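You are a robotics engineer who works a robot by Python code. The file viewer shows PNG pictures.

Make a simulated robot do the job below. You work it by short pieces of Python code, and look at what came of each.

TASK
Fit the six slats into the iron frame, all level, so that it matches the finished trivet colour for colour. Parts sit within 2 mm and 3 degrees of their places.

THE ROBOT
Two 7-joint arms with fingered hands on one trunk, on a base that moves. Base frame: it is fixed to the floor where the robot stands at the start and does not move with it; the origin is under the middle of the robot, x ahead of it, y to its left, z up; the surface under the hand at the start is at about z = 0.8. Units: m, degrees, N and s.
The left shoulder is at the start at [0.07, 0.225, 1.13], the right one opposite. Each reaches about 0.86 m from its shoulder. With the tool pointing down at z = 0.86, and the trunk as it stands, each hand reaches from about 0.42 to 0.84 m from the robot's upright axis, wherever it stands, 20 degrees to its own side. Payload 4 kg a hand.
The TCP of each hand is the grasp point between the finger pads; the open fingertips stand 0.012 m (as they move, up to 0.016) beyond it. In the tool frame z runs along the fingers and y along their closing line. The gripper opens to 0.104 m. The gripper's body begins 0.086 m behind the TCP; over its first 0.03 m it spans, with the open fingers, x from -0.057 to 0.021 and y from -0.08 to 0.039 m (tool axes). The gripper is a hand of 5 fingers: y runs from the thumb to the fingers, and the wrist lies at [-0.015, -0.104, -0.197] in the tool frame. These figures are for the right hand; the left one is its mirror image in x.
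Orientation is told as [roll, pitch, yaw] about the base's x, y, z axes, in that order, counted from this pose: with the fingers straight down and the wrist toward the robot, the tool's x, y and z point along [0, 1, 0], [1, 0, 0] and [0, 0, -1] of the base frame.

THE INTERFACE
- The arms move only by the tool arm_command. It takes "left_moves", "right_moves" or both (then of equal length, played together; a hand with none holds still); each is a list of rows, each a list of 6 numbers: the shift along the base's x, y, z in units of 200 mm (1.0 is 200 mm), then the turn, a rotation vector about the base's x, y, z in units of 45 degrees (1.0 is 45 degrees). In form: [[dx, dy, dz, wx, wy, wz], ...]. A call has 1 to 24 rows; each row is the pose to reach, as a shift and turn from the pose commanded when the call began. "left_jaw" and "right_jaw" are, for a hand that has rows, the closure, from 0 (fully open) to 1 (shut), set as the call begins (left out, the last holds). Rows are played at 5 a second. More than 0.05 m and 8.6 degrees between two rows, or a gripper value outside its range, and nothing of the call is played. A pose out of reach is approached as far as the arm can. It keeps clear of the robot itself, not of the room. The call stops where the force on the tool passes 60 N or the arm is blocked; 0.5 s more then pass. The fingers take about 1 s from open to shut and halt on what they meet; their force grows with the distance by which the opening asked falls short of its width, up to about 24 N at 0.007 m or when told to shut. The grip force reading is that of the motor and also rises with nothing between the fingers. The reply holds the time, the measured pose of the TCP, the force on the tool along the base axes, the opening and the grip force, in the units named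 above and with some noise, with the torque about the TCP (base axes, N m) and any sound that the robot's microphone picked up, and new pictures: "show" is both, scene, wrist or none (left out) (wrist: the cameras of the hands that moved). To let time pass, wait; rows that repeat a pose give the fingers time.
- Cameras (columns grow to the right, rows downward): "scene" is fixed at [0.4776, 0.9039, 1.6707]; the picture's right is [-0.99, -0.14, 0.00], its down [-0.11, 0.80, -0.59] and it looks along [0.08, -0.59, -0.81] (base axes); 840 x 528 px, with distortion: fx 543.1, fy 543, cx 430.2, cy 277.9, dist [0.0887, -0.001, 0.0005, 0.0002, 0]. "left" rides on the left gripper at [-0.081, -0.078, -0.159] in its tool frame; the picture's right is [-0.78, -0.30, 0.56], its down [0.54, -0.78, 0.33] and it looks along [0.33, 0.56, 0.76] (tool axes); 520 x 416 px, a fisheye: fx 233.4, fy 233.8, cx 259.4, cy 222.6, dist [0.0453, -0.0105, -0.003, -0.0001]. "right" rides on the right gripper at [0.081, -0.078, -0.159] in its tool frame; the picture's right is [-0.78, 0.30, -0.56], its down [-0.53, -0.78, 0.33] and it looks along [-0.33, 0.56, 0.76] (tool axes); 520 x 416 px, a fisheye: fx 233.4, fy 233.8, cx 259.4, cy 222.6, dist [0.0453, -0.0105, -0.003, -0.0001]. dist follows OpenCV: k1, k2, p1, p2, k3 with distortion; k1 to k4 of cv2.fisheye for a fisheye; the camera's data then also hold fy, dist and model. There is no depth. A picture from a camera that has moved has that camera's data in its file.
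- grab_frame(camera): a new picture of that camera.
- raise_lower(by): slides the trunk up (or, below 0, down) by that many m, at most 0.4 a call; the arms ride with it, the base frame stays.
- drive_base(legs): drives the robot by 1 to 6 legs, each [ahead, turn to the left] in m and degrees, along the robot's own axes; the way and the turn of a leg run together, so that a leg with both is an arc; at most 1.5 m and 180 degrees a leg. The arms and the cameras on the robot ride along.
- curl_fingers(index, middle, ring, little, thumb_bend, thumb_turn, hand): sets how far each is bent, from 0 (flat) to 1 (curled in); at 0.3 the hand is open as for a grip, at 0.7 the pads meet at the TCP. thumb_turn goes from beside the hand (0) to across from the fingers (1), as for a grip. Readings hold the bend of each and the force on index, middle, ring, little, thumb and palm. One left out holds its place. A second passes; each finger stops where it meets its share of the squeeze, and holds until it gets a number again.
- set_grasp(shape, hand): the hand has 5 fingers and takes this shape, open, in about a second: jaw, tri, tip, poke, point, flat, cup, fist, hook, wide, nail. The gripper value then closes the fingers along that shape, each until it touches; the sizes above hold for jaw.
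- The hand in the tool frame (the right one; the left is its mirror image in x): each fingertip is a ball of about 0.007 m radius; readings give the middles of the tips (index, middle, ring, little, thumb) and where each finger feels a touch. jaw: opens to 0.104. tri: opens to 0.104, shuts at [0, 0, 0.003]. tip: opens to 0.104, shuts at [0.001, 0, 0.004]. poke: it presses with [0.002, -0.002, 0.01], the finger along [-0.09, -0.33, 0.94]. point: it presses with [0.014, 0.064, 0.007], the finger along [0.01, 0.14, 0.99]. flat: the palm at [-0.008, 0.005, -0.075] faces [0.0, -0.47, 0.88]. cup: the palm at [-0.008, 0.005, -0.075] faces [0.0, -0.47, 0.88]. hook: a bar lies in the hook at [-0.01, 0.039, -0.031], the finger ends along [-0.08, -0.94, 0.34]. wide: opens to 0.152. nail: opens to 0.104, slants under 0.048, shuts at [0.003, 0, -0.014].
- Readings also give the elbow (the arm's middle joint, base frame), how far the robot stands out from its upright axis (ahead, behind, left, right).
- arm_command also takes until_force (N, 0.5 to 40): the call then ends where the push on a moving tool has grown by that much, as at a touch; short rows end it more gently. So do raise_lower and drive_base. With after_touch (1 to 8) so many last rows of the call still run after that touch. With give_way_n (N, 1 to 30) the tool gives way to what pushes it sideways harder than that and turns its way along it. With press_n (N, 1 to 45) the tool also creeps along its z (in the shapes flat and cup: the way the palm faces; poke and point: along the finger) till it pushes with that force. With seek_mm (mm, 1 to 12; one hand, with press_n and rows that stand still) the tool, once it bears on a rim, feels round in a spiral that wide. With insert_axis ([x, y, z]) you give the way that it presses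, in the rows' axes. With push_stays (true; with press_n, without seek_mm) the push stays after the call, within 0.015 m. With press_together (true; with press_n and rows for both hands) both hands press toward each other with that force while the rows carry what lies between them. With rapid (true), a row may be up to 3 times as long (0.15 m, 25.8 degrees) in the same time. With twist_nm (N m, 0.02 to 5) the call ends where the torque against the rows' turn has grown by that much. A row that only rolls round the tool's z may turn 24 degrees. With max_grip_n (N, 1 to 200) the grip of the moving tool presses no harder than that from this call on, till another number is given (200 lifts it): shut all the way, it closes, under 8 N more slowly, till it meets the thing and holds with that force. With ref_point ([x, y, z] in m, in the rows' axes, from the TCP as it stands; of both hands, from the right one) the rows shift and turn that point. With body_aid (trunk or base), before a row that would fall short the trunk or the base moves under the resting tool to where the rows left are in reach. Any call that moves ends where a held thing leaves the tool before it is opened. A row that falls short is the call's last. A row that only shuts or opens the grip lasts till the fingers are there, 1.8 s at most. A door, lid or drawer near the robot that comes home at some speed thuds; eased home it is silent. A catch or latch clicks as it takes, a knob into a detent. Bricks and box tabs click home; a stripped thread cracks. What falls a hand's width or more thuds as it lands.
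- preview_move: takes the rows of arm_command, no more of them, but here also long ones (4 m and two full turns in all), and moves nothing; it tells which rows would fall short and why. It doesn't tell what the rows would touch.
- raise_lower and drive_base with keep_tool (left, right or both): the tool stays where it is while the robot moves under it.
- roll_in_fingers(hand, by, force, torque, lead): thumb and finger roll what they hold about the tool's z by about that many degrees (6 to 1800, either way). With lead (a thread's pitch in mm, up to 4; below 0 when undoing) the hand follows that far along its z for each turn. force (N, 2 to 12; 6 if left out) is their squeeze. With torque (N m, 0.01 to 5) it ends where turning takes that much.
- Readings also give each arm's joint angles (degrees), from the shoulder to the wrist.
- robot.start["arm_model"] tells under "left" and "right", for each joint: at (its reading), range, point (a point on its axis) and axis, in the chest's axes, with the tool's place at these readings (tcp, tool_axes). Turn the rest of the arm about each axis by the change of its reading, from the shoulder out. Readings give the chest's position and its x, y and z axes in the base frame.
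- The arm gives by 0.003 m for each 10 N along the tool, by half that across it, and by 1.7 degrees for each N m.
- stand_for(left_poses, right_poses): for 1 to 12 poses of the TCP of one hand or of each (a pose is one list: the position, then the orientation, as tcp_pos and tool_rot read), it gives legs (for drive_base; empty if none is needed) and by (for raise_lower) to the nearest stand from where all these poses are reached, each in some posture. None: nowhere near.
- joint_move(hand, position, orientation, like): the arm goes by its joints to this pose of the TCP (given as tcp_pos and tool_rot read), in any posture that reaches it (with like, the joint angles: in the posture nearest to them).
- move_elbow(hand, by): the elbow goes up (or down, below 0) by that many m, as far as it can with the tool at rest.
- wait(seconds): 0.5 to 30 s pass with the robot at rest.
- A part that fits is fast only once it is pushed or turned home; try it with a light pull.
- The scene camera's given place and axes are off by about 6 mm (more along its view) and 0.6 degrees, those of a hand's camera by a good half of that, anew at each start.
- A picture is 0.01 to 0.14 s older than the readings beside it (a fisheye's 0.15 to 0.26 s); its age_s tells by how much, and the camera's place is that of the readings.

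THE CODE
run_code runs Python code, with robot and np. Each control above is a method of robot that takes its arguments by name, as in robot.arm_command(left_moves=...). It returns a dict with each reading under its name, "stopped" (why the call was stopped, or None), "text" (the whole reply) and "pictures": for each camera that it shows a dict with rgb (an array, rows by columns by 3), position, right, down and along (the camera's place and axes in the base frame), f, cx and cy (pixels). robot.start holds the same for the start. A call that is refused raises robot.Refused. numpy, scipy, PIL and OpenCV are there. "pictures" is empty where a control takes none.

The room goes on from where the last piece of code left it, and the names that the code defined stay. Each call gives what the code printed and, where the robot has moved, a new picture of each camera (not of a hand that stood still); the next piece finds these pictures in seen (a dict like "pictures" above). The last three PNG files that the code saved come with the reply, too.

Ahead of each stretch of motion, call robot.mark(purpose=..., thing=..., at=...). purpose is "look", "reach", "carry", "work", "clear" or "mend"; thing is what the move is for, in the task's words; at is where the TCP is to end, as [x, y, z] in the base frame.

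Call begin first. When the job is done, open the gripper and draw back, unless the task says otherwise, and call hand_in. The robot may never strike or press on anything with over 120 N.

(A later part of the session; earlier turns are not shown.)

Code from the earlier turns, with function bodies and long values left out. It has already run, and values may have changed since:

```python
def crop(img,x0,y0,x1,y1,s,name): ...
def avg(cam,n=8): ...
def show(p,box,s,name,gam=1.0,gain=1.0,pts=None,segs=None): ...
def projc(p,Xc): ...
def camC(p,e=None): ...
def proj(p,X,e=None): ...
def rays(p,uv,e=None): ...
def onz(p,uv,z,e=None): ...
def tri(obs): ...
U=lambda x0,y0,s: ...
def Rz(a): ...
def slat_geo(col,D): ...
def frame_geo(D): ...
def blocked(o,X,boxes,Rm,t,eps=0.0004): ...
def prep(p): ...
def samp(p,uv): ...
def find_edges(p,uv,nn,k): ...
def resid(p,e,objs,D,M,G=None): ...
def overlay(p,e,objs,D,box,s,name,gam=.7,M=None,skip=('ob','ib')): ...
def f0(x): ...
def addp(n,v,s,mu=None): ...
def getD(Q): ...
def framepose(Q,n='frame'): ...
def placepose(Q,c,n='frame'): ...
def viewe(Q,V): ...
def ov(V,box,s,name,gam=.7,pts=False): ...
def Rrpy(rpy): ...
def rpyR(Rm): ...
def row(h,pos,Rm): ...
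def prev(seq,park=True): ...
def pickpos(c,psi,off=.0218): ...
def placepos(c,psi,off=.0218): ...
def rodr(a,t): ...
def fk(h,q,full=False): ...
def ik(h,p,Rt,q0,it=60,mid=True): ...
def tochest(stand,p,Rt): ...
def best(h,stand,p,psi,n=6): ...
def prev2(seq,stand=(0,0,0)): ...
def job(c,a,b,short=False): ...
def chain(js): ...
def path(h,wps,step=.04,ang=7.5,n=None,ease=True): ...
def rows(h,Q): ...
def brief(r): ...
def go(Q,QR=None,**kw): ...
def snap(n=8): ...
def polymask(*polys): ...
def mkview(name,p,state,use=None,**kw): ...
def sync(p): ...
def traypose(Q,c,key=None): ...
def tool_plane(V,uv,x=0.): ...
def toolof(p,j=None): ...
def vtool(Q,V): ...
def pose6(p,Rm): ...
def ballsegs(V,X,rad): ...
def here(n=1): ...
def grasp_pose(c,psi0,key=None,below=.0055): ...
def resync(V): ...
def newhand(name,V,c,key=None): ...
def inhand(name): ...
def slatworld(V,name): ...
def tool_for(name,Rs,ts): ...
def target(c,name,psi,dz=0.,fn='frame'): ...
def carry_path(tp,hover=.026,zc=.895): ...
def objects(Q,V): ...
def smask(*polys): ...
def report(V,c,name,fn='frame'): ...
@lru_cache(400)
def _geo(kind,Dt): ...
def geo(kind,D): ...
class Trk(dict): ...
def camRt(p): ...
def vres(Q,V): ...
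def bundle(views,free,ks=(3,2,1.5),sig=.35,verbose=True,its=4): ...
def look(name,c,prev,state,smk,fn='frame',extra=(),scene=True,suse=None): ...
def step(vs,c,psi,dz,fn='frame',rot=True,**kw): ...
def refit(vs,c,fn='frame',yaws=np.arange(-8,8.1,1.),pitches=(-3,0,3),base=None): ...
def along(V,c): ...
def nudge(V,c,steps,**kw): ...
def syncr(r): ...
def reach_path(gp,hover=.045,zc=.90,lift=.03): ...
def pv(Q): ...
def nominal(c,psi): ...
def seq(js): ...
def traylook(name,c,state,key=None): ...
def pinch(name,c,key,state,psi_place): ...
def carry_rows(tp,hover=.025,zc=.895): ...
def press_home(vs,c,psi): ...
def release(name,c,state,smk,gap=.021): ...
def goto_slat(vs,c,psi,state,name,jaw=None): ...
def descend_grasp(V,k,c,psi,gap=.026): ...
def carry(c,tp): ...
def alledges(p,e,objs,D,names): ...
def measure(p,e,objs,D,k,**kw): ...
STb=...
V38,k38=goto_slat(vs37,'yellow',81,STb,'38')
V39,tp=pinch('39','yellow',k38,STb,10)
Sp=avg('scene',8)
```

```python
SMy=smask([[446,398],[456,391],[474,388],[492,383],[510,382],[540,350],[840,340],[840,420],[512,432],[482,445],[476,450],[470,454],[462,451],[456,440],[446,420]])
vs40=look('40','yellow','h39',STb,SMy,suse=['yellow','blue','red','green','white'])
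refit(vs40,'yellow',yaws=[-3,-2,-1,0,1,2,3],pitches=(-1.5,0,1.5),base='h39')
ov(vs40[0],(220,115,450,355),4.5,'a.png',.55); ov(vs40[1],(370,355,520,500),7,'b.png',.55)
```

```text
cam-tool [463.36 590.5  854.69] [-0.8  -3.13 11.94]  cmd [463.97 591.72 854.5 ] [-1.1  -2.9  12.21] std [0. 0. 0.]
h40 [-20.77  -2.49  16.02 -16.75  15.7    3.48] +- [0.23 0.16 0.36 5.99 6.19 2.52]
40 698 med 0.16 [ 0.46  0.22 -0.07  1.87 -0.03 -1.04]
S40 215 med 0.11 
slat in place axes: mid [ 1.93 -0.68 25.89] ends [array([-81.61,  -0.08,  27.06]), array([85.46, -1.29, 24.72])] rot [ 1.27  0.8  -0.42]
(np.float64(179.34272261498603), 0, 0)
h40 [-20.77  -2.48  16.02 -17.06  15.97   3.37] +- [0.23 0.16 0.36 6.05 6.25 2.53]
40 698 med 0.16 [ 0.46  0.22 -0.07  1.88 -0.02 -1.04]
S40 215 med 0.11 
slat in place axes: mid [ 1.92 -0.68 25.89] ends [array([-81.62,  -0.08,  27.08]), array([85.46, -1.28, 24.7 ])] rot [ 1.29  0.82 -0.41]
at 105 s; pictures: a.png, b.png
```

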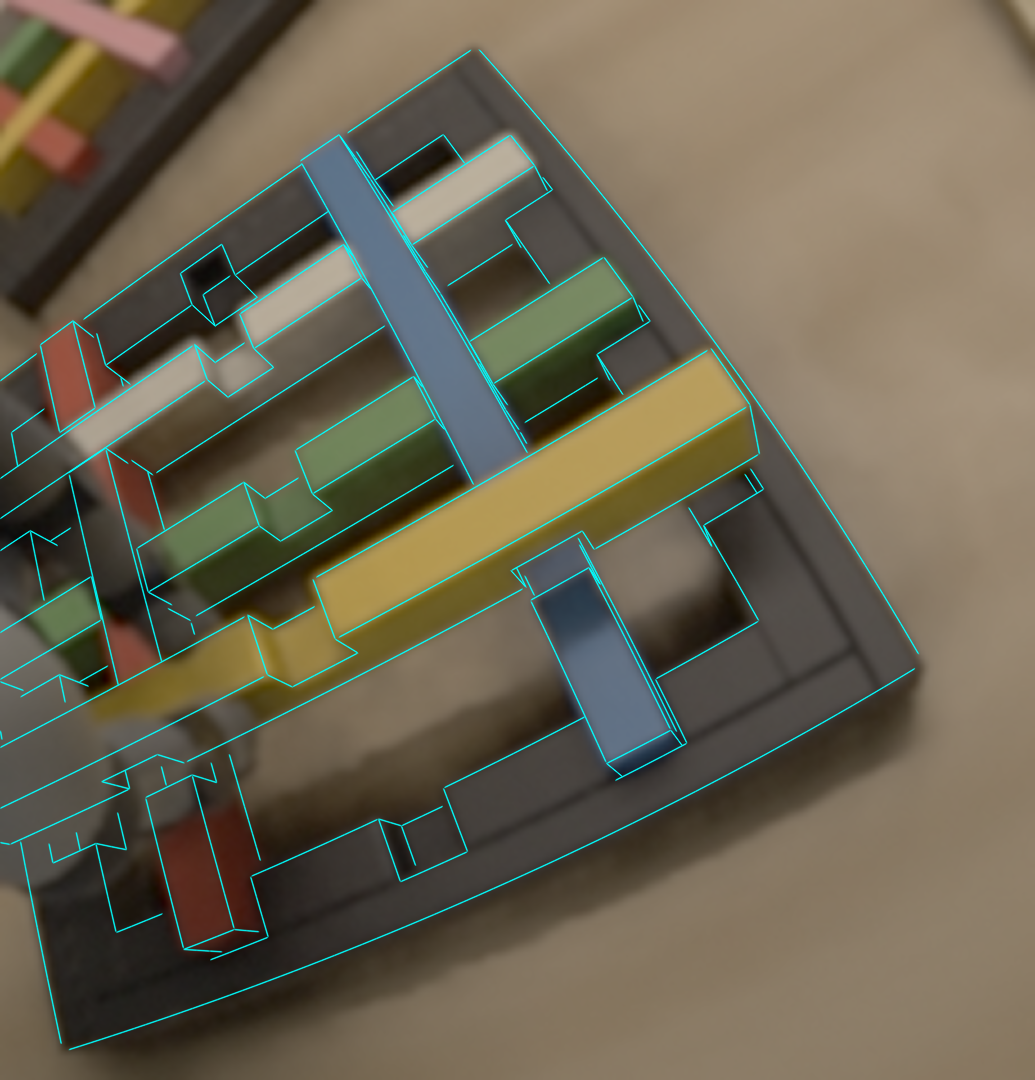

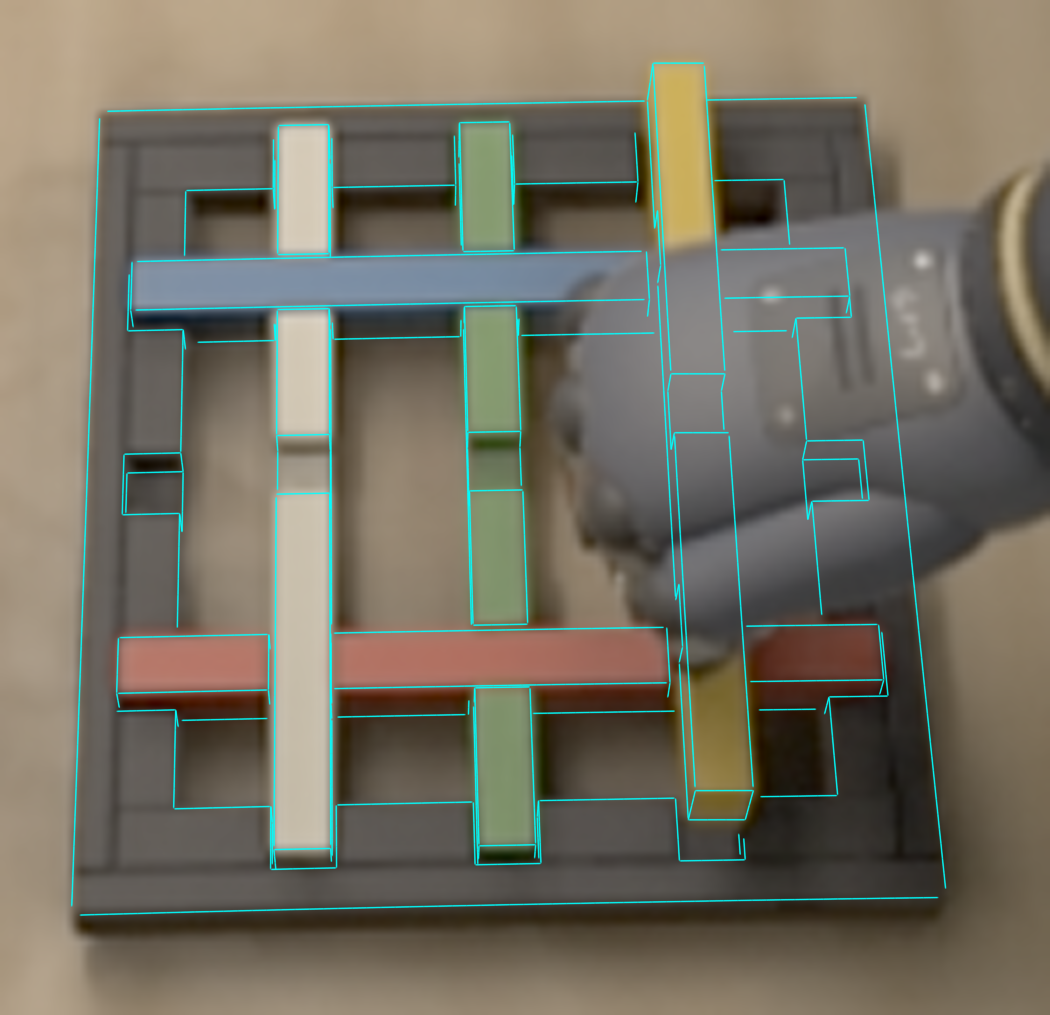

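```python
r=step(vs40,'yellow',10,.0208,prof=((.6,.4),(1,1)))
r=robot.wait(seconds=.5); brief(r)
SMy=smask([[446,400],[456,393],[474,390],[492,385],[510,384],[540,350],[840,340],[840,425],[512,437],[482,449],[476,454],[470,458],[462,455],[454,443],[445,420]])
vs41=look('41','yellow','h40',STb,SMy,suse=['yellow','blue','red','green','white'])
```

```text
move [ 0.48  2.27 -5.42 -0.77  1.32  0.45]
stopped=None; t=105.8; tcp_pos=[0.4624, 0.5927, 0.8494]; tool_rot=[-1.5, -1.9, 12.7]; ft_force=[-0.5, 0.9, -0.6]; torque=[0.01, -0.01, 0.02]; finger_gap=0.0063; gripper_force=12.0; finger forces=[11.6, 0.0, 0.0, 0.0, 11.8, 0.0]; joint angles=[109.4, 114.6, -117.3, 105.3, 76.2, -44.2, 8.1]; elbow=[0.0494, 0.5311, 1.085]; chest position=[0.0905, 0.0001, 1.1338]
  tips [-0.0012, 0.0091, 0.0038] [-0.0008, -0.0121, 0.0028]
  extra {'left_touch': [[-0.0004, 0.005, 0.0041], None, None, None, [-0.0002, -0.0064, 0.0031]], "left joints allow a turn about the tool's z of": [170.0, -160.0]}
stopped=None; t=106.3; tcp_pos=[0.4624, 0.5927, 0.8495]; tool_rot=[-1.5, -2.0, 12.6]; ft_force=[0.2, 0.6, 0.0]; torque=[0.0, -0.01, 0.0]; finger_gap=0.006; gripper_force=12.0; finger forces=[11.9, 0.1, 0.1, 0.0, 11.9, 0.0]; joint angles=[109.4, 114.6, -117.3, 105.3, 76.2, -44.2, 8.1]; elbow=[0.0494, 0.5311, 1.085]; chest position=[0.0906, 0.0001, 1.1338]
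  tips [-0.0012, 0.0091, 0.0038] [-0.0008, -0.0121, 0.0028]
  extra {'left_mean force': [-0.15, -0.05, -0.19], 'left_touch': [[-0.0012, 0.0053, 0.0038], None, None, None, [-0.0007, -0.0069, 0.0034]], 'right_mean force': [0.15, 0.16, 0.08]}
cam-tool [463.37 591.85 848.88] [-1.52 -1.83 12.53]  cmd [463.91 592.32 849.06] [-1.63 -1.92 12.38] std [0. 0. 0.]
h41 [-20.79  -2.26  15.44  -3.71  -2.22 -13.2 ] +- [0.16 0.17 0.36 6.01 6.39 2.67]
41 687 med 0.15 [ 0.08  0.02 -0.72  1.06 -0.31  0.47]
S41 210 med 0.11 
slat in place axes: mid [ 0.66 -0.62 21.74] ends [array([-82.88,  -1.89,  21.7 ]), array([84.2 ,  0.64, 21.78])] rot [ 0.15 -0.03  0.87]
at 106 s; pictures: scene, left
```

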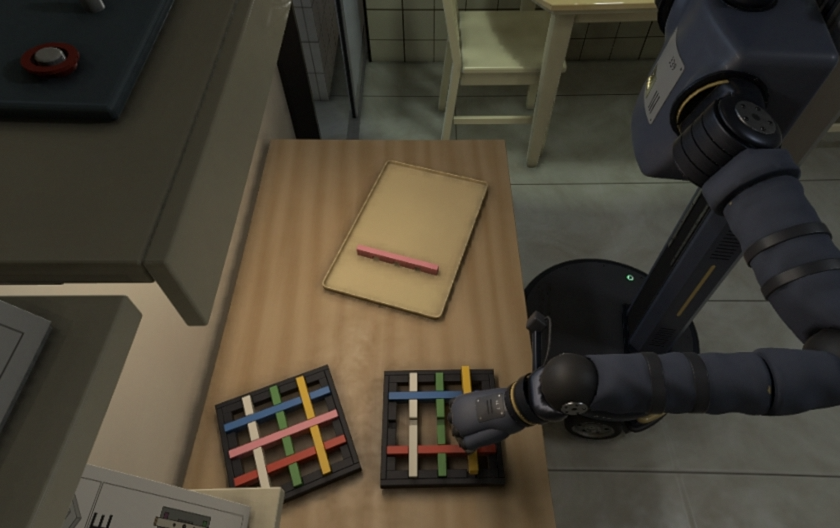

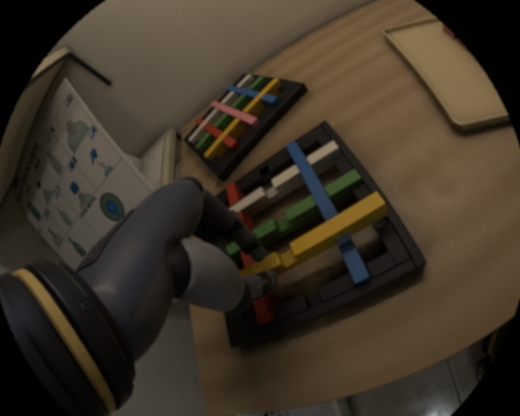

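```python
resync(vs41[0])
r=nudge(vs41[0],'yellow',[(-.55,1.05,-.8,-.95),(-.55,1.05,-3.2,-.95),(-.55,1.05,-6.2,-.95)],until_force=2.0)
if r['stopped']: syncr(r)
r=robot.wait(seconds=.5); brief(r)
vs42=look('42','yellow','h41',STb,SMy,suse=['yellow','blue','red','green','white'])
refit(vs42,'yellow',yaws=[-2,-1,0,1,2],pitches=(-1.5,0,1.5,3),base='h41')
ov(vs42[0],(220,115,450,355),4,'a.png',.55); ov(vs42[1],(370,355,520,500),6,'b.png',.55)
```

```text
stopped=None; t=107.4; tcp_pos=[0.4633, 0.5922, 0.842]; tool_rot=[-1.4, -1.2, 11.6]; ft_force=[0.1, 0.4, -0.5]; torque=[0.01, 0.0, 0.02]; finger_gap=0.006; gripper_force=12.0; finger forces=[11.9, 0.0, 0.0, 0.1, 11.9, 0.0]; joint angles=[109.1, 113.8, -118.3, 104.2, 77.4, -43.3, 6.4]; elbow=[0.0534, 0.5328, 1.0878]; chest position=[0.0906, 0.0001, 1.1338]
  tips [-0.0012, 0.0091, 0.0038] [-0.0008, -0.0121, 0.0028]
  extra {'left_touch': [[-0.0003, 0.0046, 0.004], None, None, None, [-0.0011, -0.0072, 0.0029]], "left joints allow a turn about the tool's z of": [160.0, -160.0]}
stopped=None; t=107.9; tcp_pos=[0.4633, 0.5923, 0.8417]; tool_rot=[-1.4, -1.3, 11.7]; ft_force=[0.8, 0.0, -0.2]; torque=[0.04, 0.0, 0.01]; finger_gap=0.006; gripper_force=12.3; finger forces=[11.9, 0.0, 0.0, 0.0, 11.8, 0.0]; joint angles=[109.0, 113.8, -118.3, 104.2, 77.4, -43.2, 6.4]; elbow=[0.0534, 0.5328, 1.0878]; chest position=[0.0906, 0.0001, 1.1338]
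  tips [-0.0012, 0.0091, 0.0038] [-0.0008, -0.0121, 0.0028]
  extra {'left_mean force': [-0.03, -0.03, 0.17], 'left_touch': [[-0.0012, 0.0051, 0.0032], None, None, None, [-0.0013, -0.0062, 0.0026]], 'right_mean force': [-0.3, -0.18, 0.29]}
cam-tool [464.08 591.91 843.21] [-1.54 -1.38 11.52]  cmd [464.12 592.23 843.26] [-1.51 -1.88 11.53] std [0. 0. 0.]
h42 [-20.82  -2.15  15.68  -1.28  -0.39   0.32] +- [0.16 0.17 0.37 6.11 6.66 2.8 ]
42 674 med 0.15 [ 0.33  0.3   0.33 -0.03 -0.53  0.89]
S42 208 med 0.16 
slat in place axes: mid [ 0.31 -0.17 14.79] ends [array([-83.24,   0.04,  14.75]), array([83.86, -0.37, 14.84])] rot [-0.28 -0.03 -0.14]
(np.float64(194.70821999660546), 0, 0)
h42 [-20.82  -2.15  15.68  -1.31  -0.41   0.33] +- [0.16 0.17 0.37 6.16 6.74 2.83]
42 674 med 0.15 [ 0.33  0.3   0.33 -0.03 -0.53  0.89]
S42 208 med 0.16 
slat in place axes: mid [ 0.31 -0.16 14.79] ends [array([-83.24,   0.04,  14.74]), array([83.86, -0.37, 14.84])] rot [-0.28 -0.03 -0.14]
at 108 s; pictures: scene, left, a.png, b.png
```

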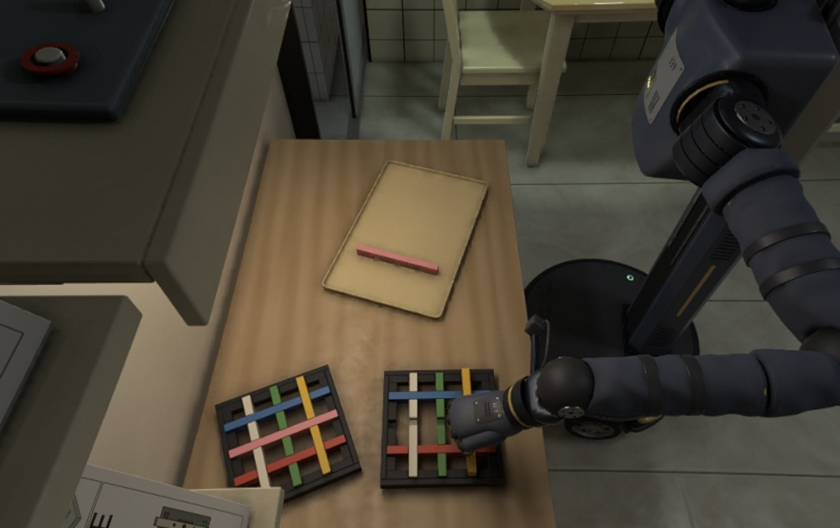

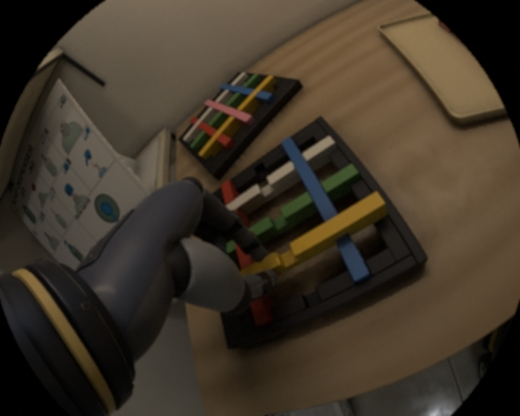

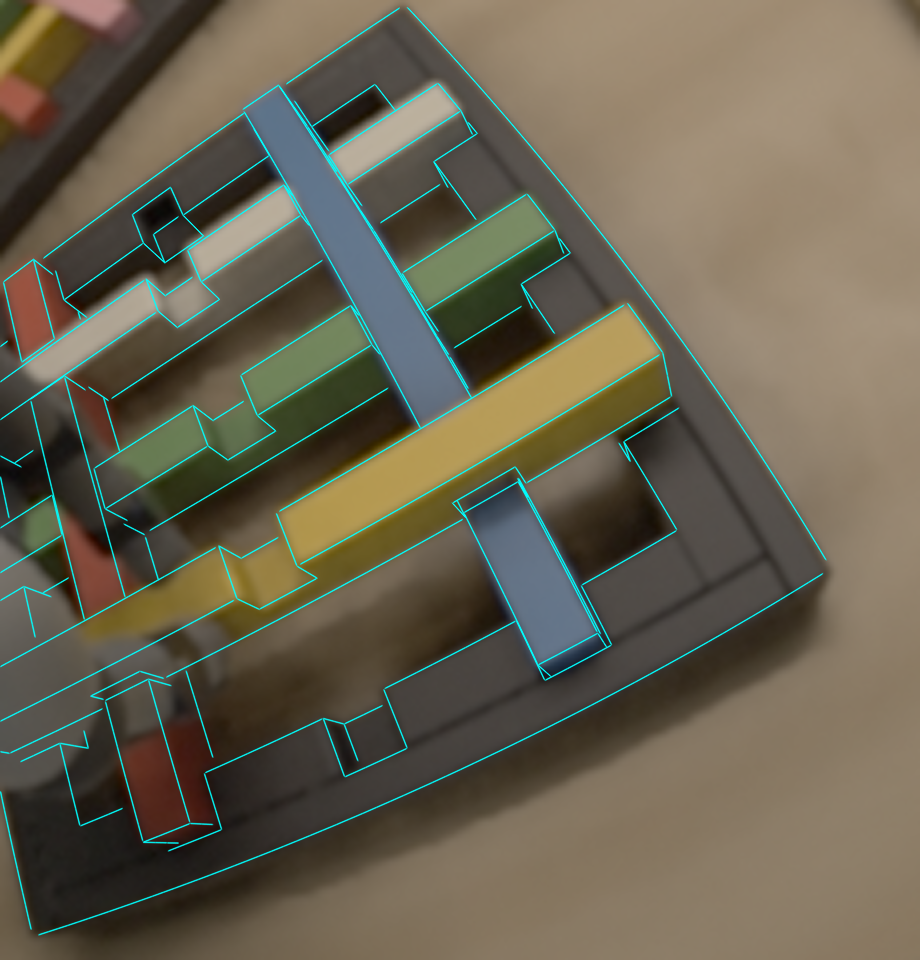

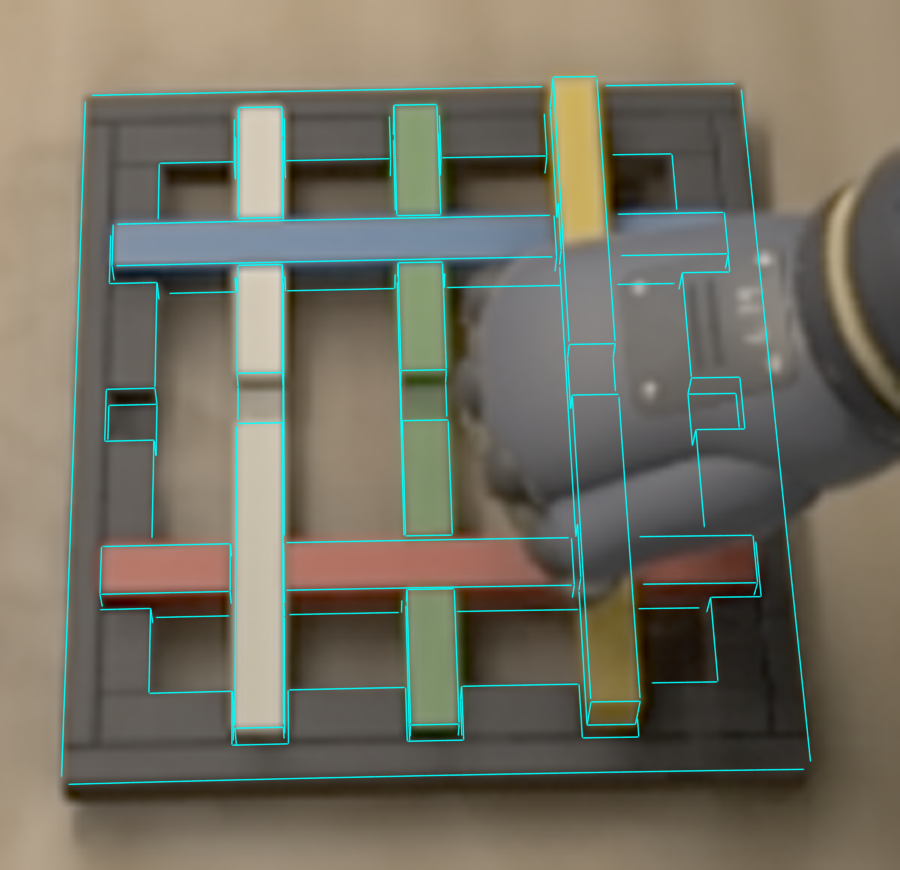

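```python
resync(vs42[0])
r=nudge(vs42[0],'yellow',[(-.45,.15,-2),(-.45,.15,-5.5),(-.45,.15,-9)],until_force=2.5)
if r['stopped']: syncr(r)
r=robot.wait(seconds=.5); brief(r)
SMy=smask([[445,402],[454,395],[474,392],[492,387],[510,386],[540,350],[840,340],[840,428],[512,440],[482,452],[476,457],[468,461],[460,458],[452,446],[444,420]])
vs43=look('43','yellow','h42',STb,SMy,suse=['yellow','blue','red','green','white'])
refit(vs43,'yellow',yaws=[-1,0,1],pitches=(-4,-2,0,2,4),base='h42')
ov(vs43[0],(220,115,450,355),4,'a.png',.55); ov(vs43[1],(370,355,520,500),6,'b.png',.55)
```

```text
stopped=stopped in row 3 (left hand): the force on the tool changed by as much as was asked; the commanded pose now lies on the row's line, as far along as the tool got; t=109.2; tcp_pos=[0.465, 0.5924, 0.8366]; tool_rot=[-1.4, -1.3, 11.7]; ft_force=[0.4, 0.6, 0.2]; torque=[-0.01, -0.01, 0.02]; finger_gap=0.006; gripper_force=11.7; finger forces=[12.2, 0.0, 0.0, 0.0, 11.9, 0.0]; joint angles=[108.8, 113.3, -119.1, 103.7, 77.3, -42.1, 6.6]; elbow=[0.0548, 0.5335, 1.0885]; chest position=[0.0904, 0.0, 1.1338]
  tips [-0.0012, 0.0091, 0.0038] [-0.0014, -0.012, 0.004]
  extra {'left_touch': [[-0.0011, 0.0049, 0.0039], None, None, None, [-0.0017, -0.0069, 0.003]], "left joints allow a turn about the tool's z of": [160.0, -170.0], 'stopped in row 3 (left hand)': "the force on the tool changed by as much as was asked; the commanded pose now lies on the row's line, as far along as the tool got"}
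stopped=None; t=109.7; tcp_pos=[0.4651, 0.5924, 0.8365]; tool_rot=[-1.4, -1.3, 11.7]; ft_force=[1.1, 0.0, -0.5]; torque=[0.0, 0.0, 0.01]; finger_gap=0.006; gripper_force=11.7; finger forces=[12.1, 0.0, 0.0, 0.0, 11.9, 0.0]; joint angles=[108.8, 113.3, -119.1, 103.7, 77.3, -42.1, 6.6]; elbow=[0.0548, 0.5335, 1.0885]; chest position=[0.0905, 0.0001, 1.1338]
  tips [-0.0012, 0.0091, 0.0038] [-0.0014, -0.012, 0.004]
  extra {'left_mean force': [-0.36, 0.76, -0.36], 'left_touch': [[-0.0009, 0.005, 0.0037], None, None, None, [-0.0015, -0.0074, 0.0027]], 'right_mean force': [-0.17, -0.42, -0.09]}
cam-tool [465.05 592.57 838.73] [-1.57 -1.29 11.53]  cmd [465.  592.4 836.6] [-1.4 -1.3 11.7] std [0. 0. 0.]
h43 [-21.17  -1.6   15.39  -4.16 -11.66 -24.93] +- [0.16 0.19 0.38 6.7  6.9  3.06]
43 704 med 0.15 [ 0.58 -0.08  0.44  0.55 -0.99  0.47]
S43 201 med 0.16 
slat in place axes: mid [ 0.51  1.87 10.64] ends [array([-83.01,  -0.01,   9.51]), array([84.03,  3.75, 11.76])] rot [-0.11 -0.77  1.29]
(np.float64(162.95728389618228), -1, -2)
h43 [-21.16  -1.65  15.23  -4.67  21.75  -6.79] +- [0.16 0.19 0.39 6.77 7.09 3.14]
43 703 med 0.15 [ 0.58 -0.08  0.45  0.54 -1.    0.49]
S43 201 med 0.16 
slat in place axes: mid [ 0.51  1.82 10.78] ends [array([-83.01,   0.01,   9.53]), array([84.03,  3.63, 12.04])] rot [-0.06 -0.86  1.24]
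at 110 s; pictures: scene, left, a.png, b.png
```

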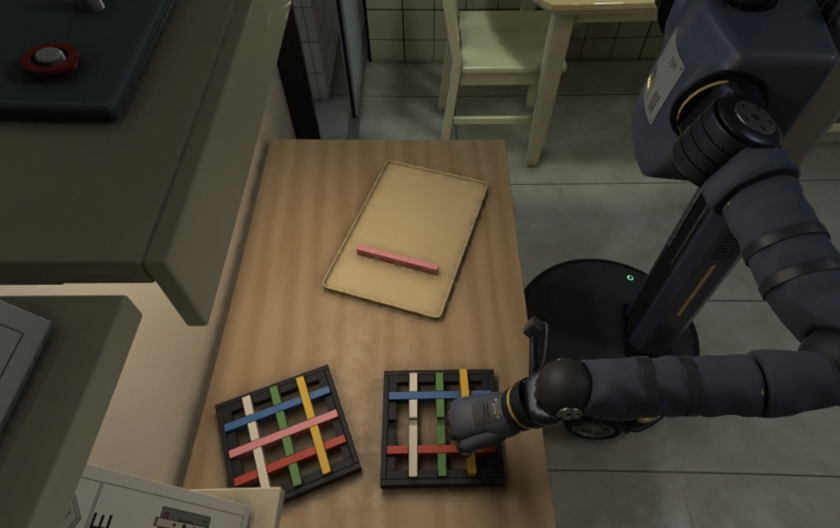

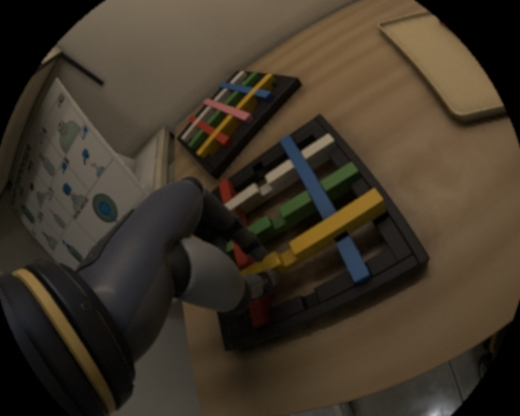

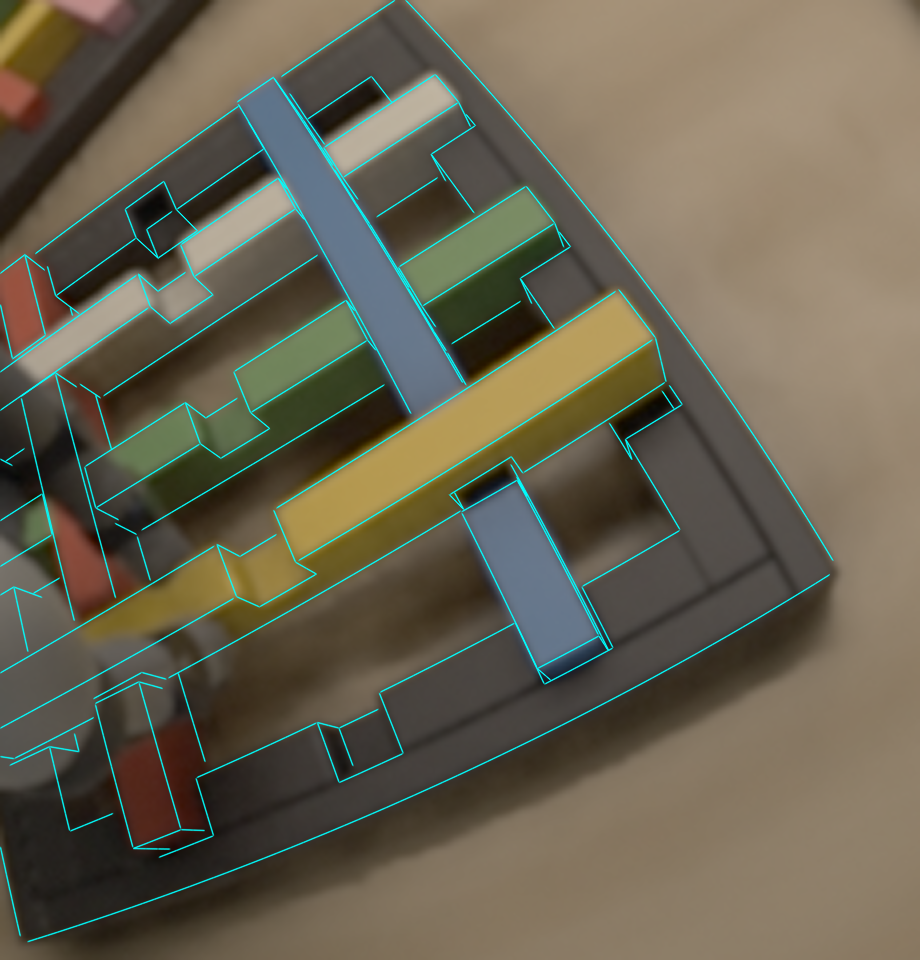

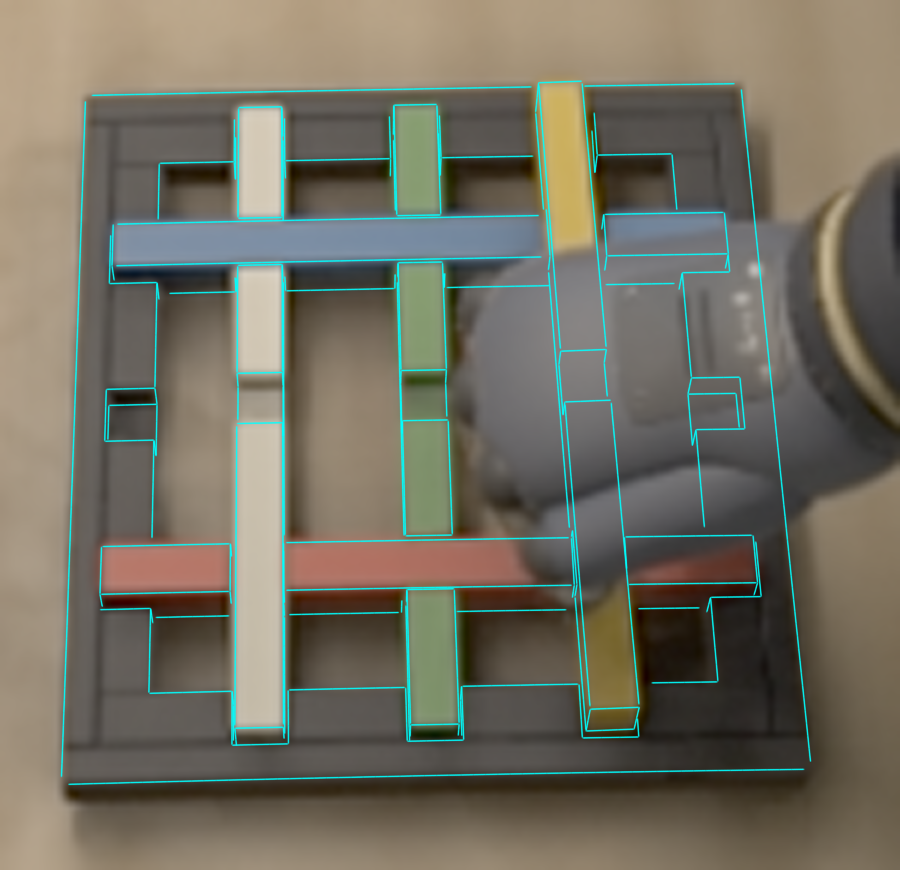

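```python
robot.mark(purpose='mend',thing='yellow slat',at=[float(v) for v in target('yellow','h43',10)[:3]])
resync(vs43[0])
r=nudge(vs43[0],'yellow',[(-.1,-.3,1.2,-.2),(-.5,-1.15,1.2,-1.15)])
r=robot.wait(seconds=.5); brief(r)
vs44=look('44','yellow','h43',STb,SMy,suse=['yellow','blue','red','green','white'])
refit(vs44,'yellow',yaws=[-1,0,1,2],pitches=(-2,0,2),base='h43')
```

```text
stopped=None; t=110.3; tcp_pos=[0.4642, 0.5935, 0.8386]; tool_rot=[-1.5, -1.4, 10.7]; ft_force=[-0.5, 0.1, 1.4]; torque=[0.03, 0.01, -0.01]; finger_gap=0.006; gripper_force=12.1; finger forces=[12.0, 0.1, 0.0, 0.1, 11.9, 0.0]; joint angles=[108.7, 113.6, -118.6, 103.7, 78.7, -42.4, 4.6]; elbow=[0.0512, 0.5324, 1.0871]; chest position=[0.0906, 0.0001, 1.1338]
  tips [-0.0012, 0.0091, 0.0038] [-0.0014, -0.012, 0.004]
  extra {'left_touch': [[-0.0009, 0.0049, 0.0039], None, None, None, [-0.0012, -0.0069, 0.0032]], "left joints allow a turn about the tool's z of": [160.0, -170.0]}
stopped=None; t=110.8; tcp_pos=[0.464, 0.5937, 0.8386]; tool_rot=[-1.5, -1.4, 10.7]; ft_force=[0.3, -0.4, 0.0]; torque=[-0.03, 0.0, 0.0]; finger_gap=0.006; gripper_force=12.1; finger forces=[11.9, 0.1, 0.0, 0.0, 12.0, 0.0]; joint angles=[108.7, 113.7, -118.6, 103.7, 78.7, -42.4, 4.5]; elbow=[0.0512, 0.5324, 1.0871]; chest position=[0.0906, 0.0001, 1.1338]
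  tips [-0.0012, 0.0091, 0.0038] [-0.0014, -0.012, 0.004]
  extra {'left_mean force': [0.26, -0.02, -0.04], 'left_touch': [[-0.0006, 0.0054, 0.0036], None, None, None, [-0.001, -0.0071, 0.0026]], 'right_mean force': [0.02, -0.17, -0.16]}
cam-tool [464.18 591.65 838.99] [-1.61 -1.37 10.53]  cmd [464.18 592.65 839.44] [-1.52 -1.33 10.36] std [0. 0. 0.]
h44 [-21.01  -1.67  16.24   2.08  14.42   8.85] +- [0.16 0.18 0.37 6.46 6.65 2.92]
44 722 med 0.16 [-0.53  0.74 -1.14  0.46 -1.65  0.55]
S44 204 med 0.15 
slat in place axes: mid [ 0.21 -0.76 11.61] ends [array([-83.34,  -0.42,  11.56]), array([83.76, -1.1 , 11.65])] rot [-0.07 -0.03 -0.23]
(np.float64(183.26566308738558), 0, 2)
h44 [-21.01  -1.62  16.34   2.58 -19.69   8.46] +- [0.16 0.18 0.37 6.54 6.68 2.92]
44 724 med 0.17 [-0.53  0.74 -1.16  0.46 -1.66  0.53]
S44 204 med 0.15 
slat in place axes: mid [ 0.21 -0.73 11.51] ends [array([-83.34,  -0.42,  11.53]), array([83.76, -1.04, 11.49])] rot [-0.09  0.01 -0.21]
at 111 s; pictures: scene
```

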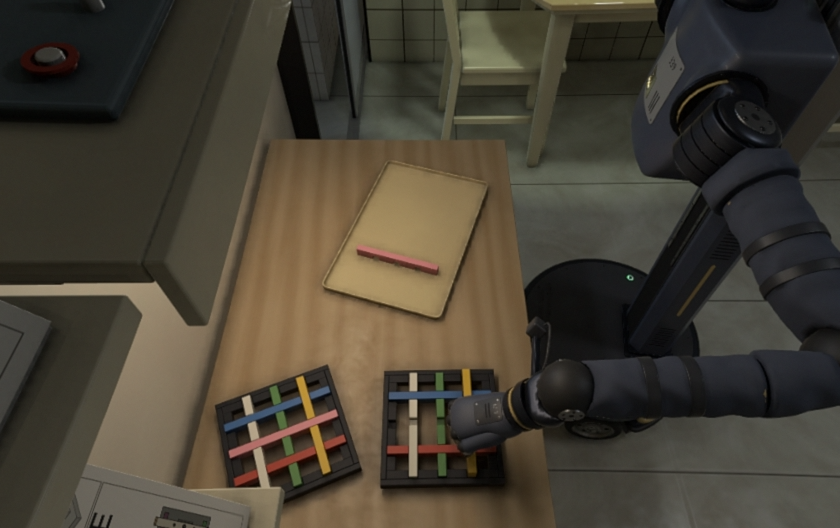

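```python
robot.mark(purpose='carry',thing='yellow slat',at=[float(v) for v in target('yellow','h44',10)[:3]])
resync(vs44[0])
r=nudge(vs44[0],'yellow',[(-.3,.55,-.5,.15),(-.3,.55,-2.5,.15),(-.3,.55,-5,.15)],until_force=2.5)
if r['stopped']: syncr(r)
r=robot.wait(seconds=.5); brief(r)
vs45=look('45','yellow','h44',STb,SMy,suse=['yellow','blue','red','green','white'])
refit(vs45,'yellow',yaws=[-1,0,1],pitches=(-4,-2,0,2,4),base='h44')
ov(vs45[0],(220,115,450,355),4,'a.png',.55); ov(vs45[1],(370,355,520,500),6,'b.png',.55)
```

```text
stopped=None; t=111.7; tcp_pos=[0.4646, 0.5932, 0.834]; tool_rot=[-1.5, -1.4, 10.7]; ft_force=[-0.5, 0.1, -0.3]; torque=[0.02, 0.01, 0.01]; finger_gap=0.006; gripper_force=12.7; finger forces=[12.0, 0.0, 0.0, 0.0, 11.9, 0.0]; joint angles=[108.5, 113.4, -119.4, 103.3, 78.6, -41.4, 4.6]; elbow=[0.0552, 0.5348, 1.0838]; chest position=[0.0906, 0.0001, 1.1338]
  tips [-0.0012, 0.0091, 0.0038] [-0.0014, -0.012, 0.004]
  extra {'left_touch': [[-0.0005, 0.0057, 0.0037], None, None, None, [-0.0009, -0.0068, 0.0028]], "left joints allow a turn about the tool's z of": [160.0, -170.0]}
stopped=None; t=112.2; tcp_pos=[0.4645, 0.5933, 0.834]; tool_rot=[-1.5, -1.4, 10.7]; ft_force=[0.7, 0.2, -0.6]; torque=[0.02, 0.01, 0.02]; finger_gap=0.006; gripper_force=11.8; finger forces=[12.0, 0.1, 0.1, 0.0, 11.9, 0.1]; joint angles=[108.5, 113.4, -119.4, 103.3, 78.6, -41.4, 4.6]; elbow=[0.0552, 0.5348, 1.0838]; chest position=[0.0906, 0.0001, 1.1338]
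  tips [-0.0012, 0.0091, 0.0038] [-0.0014, -0.012, 0.004]
  extra {'left_mean force': [-0.11, -0.1, -0.37], 'left_touch': [[-0.0016, 0.0058, 0.0037], None, None, None, [-0.0011, -0.0075, 0.003]], 'right_mean force': [-0.36, -0.26, -0.16]}
cam-tool [464.3  593.79 835.51] [-1.49 -1.27 10.49]  cmd [463.65 592.54 835.08] [-1.53 -1.43 10.67] std [0. 0. 0.]
h45 [-21.12  -1.83  16.51  13.55  -2.98  -2.3 ] +- [0.16 0.18 0.36 7.08 6.68 2.93]
45 733 med 0.18 [ 1.79  0.55 -0.75  1.08 -1.27 -0.94]
S45 203 med 0.14 
slat in place axes: mid [ 0.19 -0.64  6.31] ends [array([-83.36,  -0.49,   6.14]), array([83.74, -0.78,  6.49])] rot [-0.93 -0.12 -0.1 ]
(np.float64(173.38487911594785), 0, 0)
h45 [-21.12  -1.84  16.51  13.96  -2.98  -2.27] +- [0.16 0.18 0.36 7.16 6.76 2.96]
45 733 med 0.18 [ 1.79  0.55 -0.75  1.08 -1.27 -0.94]
S45 203 med 0.14 
slat in place axes: mid [ 0.19 -0.64  6.31] ends [array([-83.36,  -0.49,   6.14]), array([83.74, -0.79,  6.49])] rot [-0.95 -0.12 -0.1 ]
at 112 s; pictures: scene, left, a.png, b.png
```

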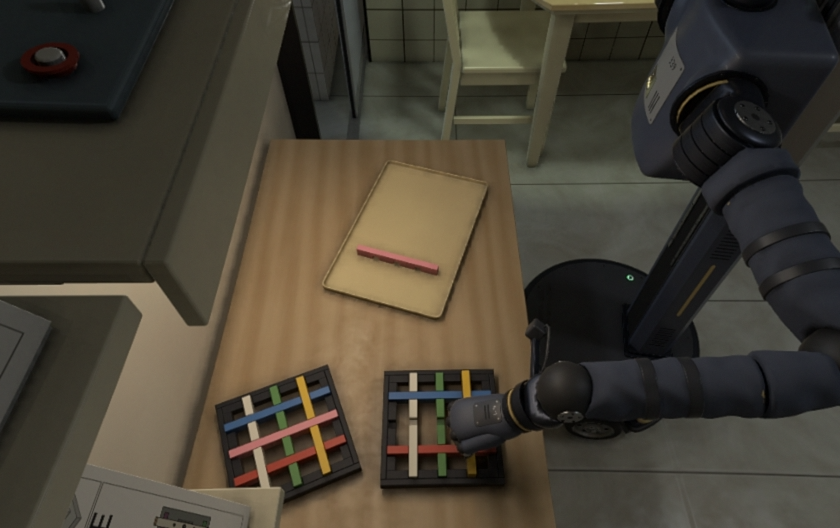

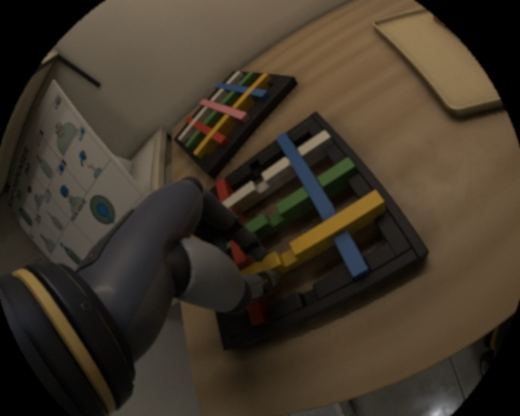

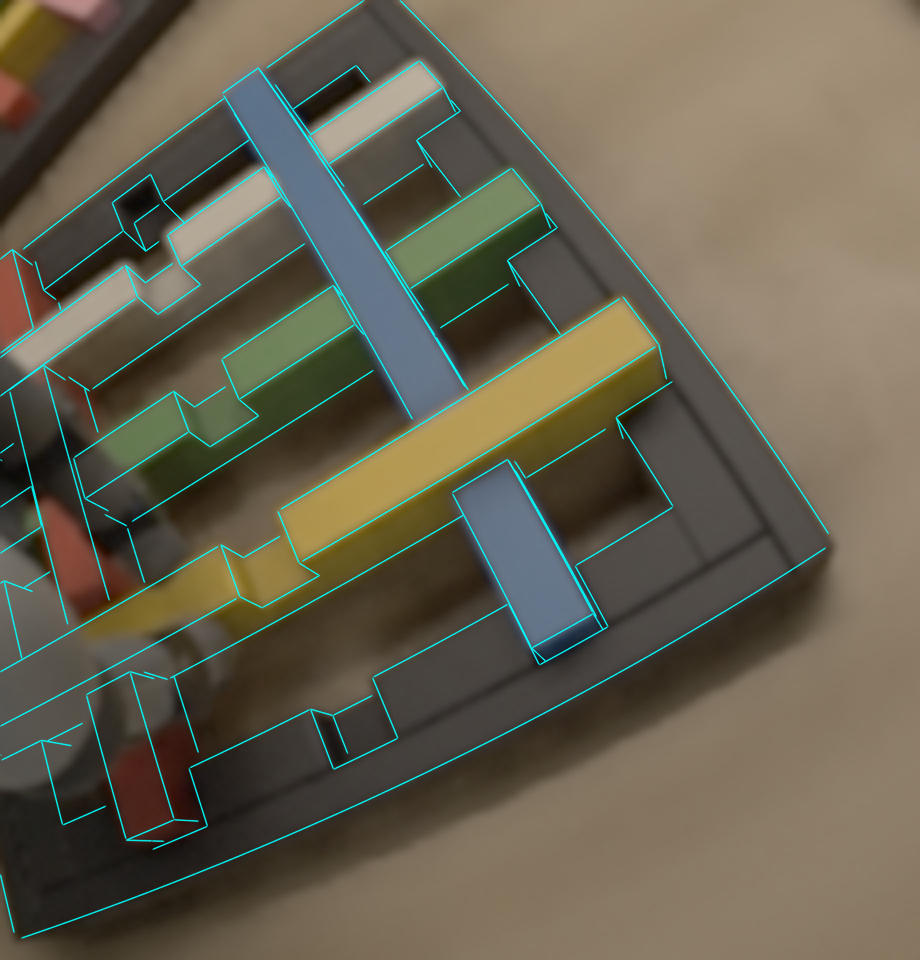

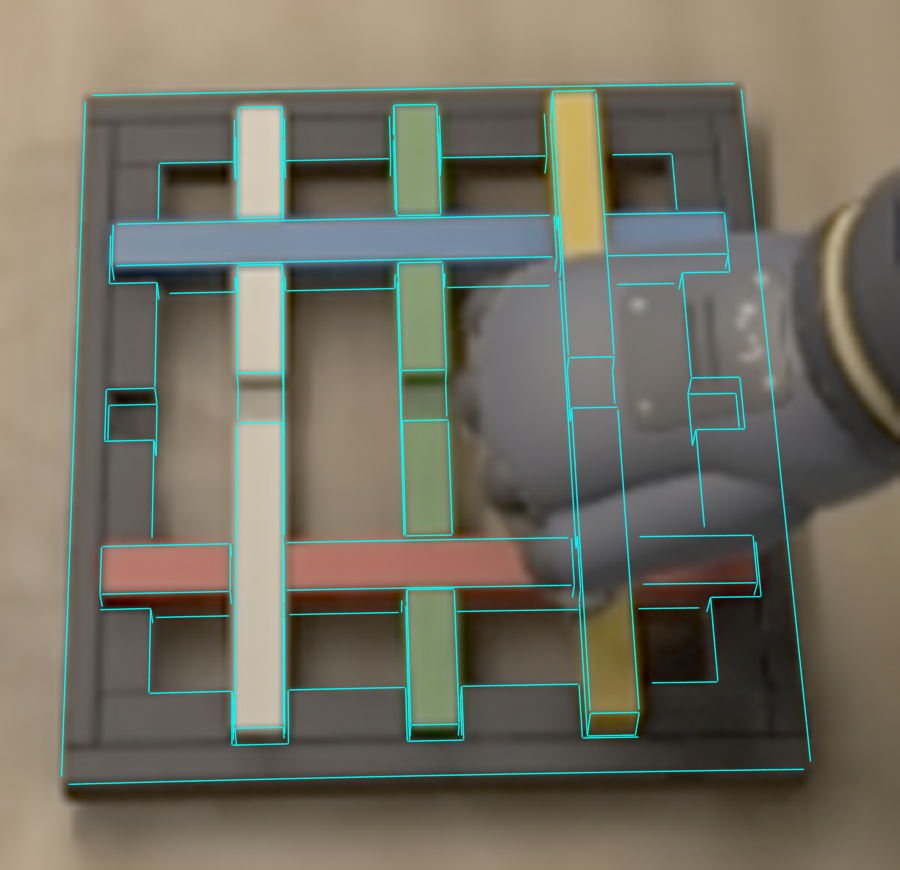

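```python
r=press_home(vs45,'yellow',10)
ez=target('yellow','h45',10)[2]; print('tcp z',r['left_tcp_pos'][2],'expected',ez)
if r['stopped'] and r['left_tcp_pos'][2]<ez+.0015:
    SMy=smask([[440,402],[454,395],[474,392],[492,387],[510,386],[540,350],[840,340],[840,432],[512,444],[482,456],[476,460],[468,464],[460,461],[452,449],[440,425]])
    vs46,STy=release('46','yellow',STb,SMy,gap=.019)
    ov(vs46[0],(220,100,450,355),4,'a.png',.55)
```

```text
move [ 0.6   0.3  -9.31  0.    0.    0.  ]
stopped=stopped in row 4 (left hand): the force on the tool changed by as much as was asked; the commanded pose now lies on the row's line, as far along as the tool got; t=113.9; tcp_pos=[0.4648, 0.5929, 0.8277]; tool_rot=[-1.5, -1.4, 10.7]; ft_force=[0.7, 0.4, 0.1]; torque=[-0.01, -0.03, -0.02]; finger_gap=0.0056; gripper_force=12.1; finger forces=[12.2, 0.0, 0.0, 0.1, 12.1, 0.0]; joint angles=[108.1, 113.0, -120.5, 102.8, 78.5, -39.9, 4.8]; elbow=[0.0545, 0.5344, 1.0885]; chest position=[0.0904, -0.0001, 1.1337]
  tips [-0.0012, 0.0091, 0.0038] [-0.0014, -0.012, 0.004]
  extra {'left_touch': [[-0.001, 0.0048, 0.0041], None, None, None, [-0.001, -0.0066, 0.003]], "left joints allow a turn about the tool's z of": [160.0, -170.0], 'stopped in row 4 (left hand)': "the force on the tool changed by as much as was asked; the commanded pose now lies on the row's line, as far along as the tool got"}
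tcp z 0.8277 expected 0.8288224393018173
stopped=None; t=115.4; tcp_pos=[0.4649, 0.5929, 0.8273]; tool_rot=[-1.5, -1.4, 10.7]; ft_force=[-0.3, -0.4, 0.1]; torque=[0.0, -0.01, -0.03]; finger_gap=0.0177; gripper_force=0.1; finger forces=[0.1, 0.1, 0.0, 0.0, 0.0, 0.1]; joint angles=[108.1, 112.9, -120.6, 102.8, 78.5, -39.9, 4.8]; elbow=[0.0545, 0.5344, 1.0885]; chest position=[0.0905, 0.0, 1.1338]
  tips [-0.0001, 0.0164, 0.0047] [0.0001, -0.0178, 0.0029]
  extra {'left_mean force': [-0.01, 0.0, 0.38], 'right_mean force': [0.16, -0.02, 0.07], "left joints allow a turn about the tool's z of": [160.0, -170.0]}
cam-tool [464.08 593.06 827.21] [-1.56 -1.33 10.51]  cmd [464.8 592.9 827.7] [-1.5 -1.4 10.7] std [0. 0. 0.]
pl_blue [ 0.33 -0.14  0.21  4.65  0.51 -1.91] +- [ 0.29  0.33  0.39 17.68  4.83  1.54]
pl_green [ 0.02 -0.07 -0.03  2.36 -0.05 -1.29] +- [0.17 0.17 0.17 4.74 0.98 2.35]
pl_yellow [ 0.09 -0.45 -0.07 -4.35 -2.92  1.12] +- [0.17 0.21 0.39 8.18 6.47 3.05]
pl_red [ 0.11  0.11 -0.02  0.15  0.01 -1.29] +- [0.37 0.22 0.18 4.89 0.99 3.48]
pl_white [-0.03 -0.19 -0.09 -1.26 -0.11 -2.09] +- [0.23 0.15 0.15 4.54 0.98 2.34]
46 680 med 0.14 [ 0.14  0.06 -1.11  1.42 -0.33 -0.38]
S46 161 med 0.12
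at 115 s; pictures: scene, left, a.png
```

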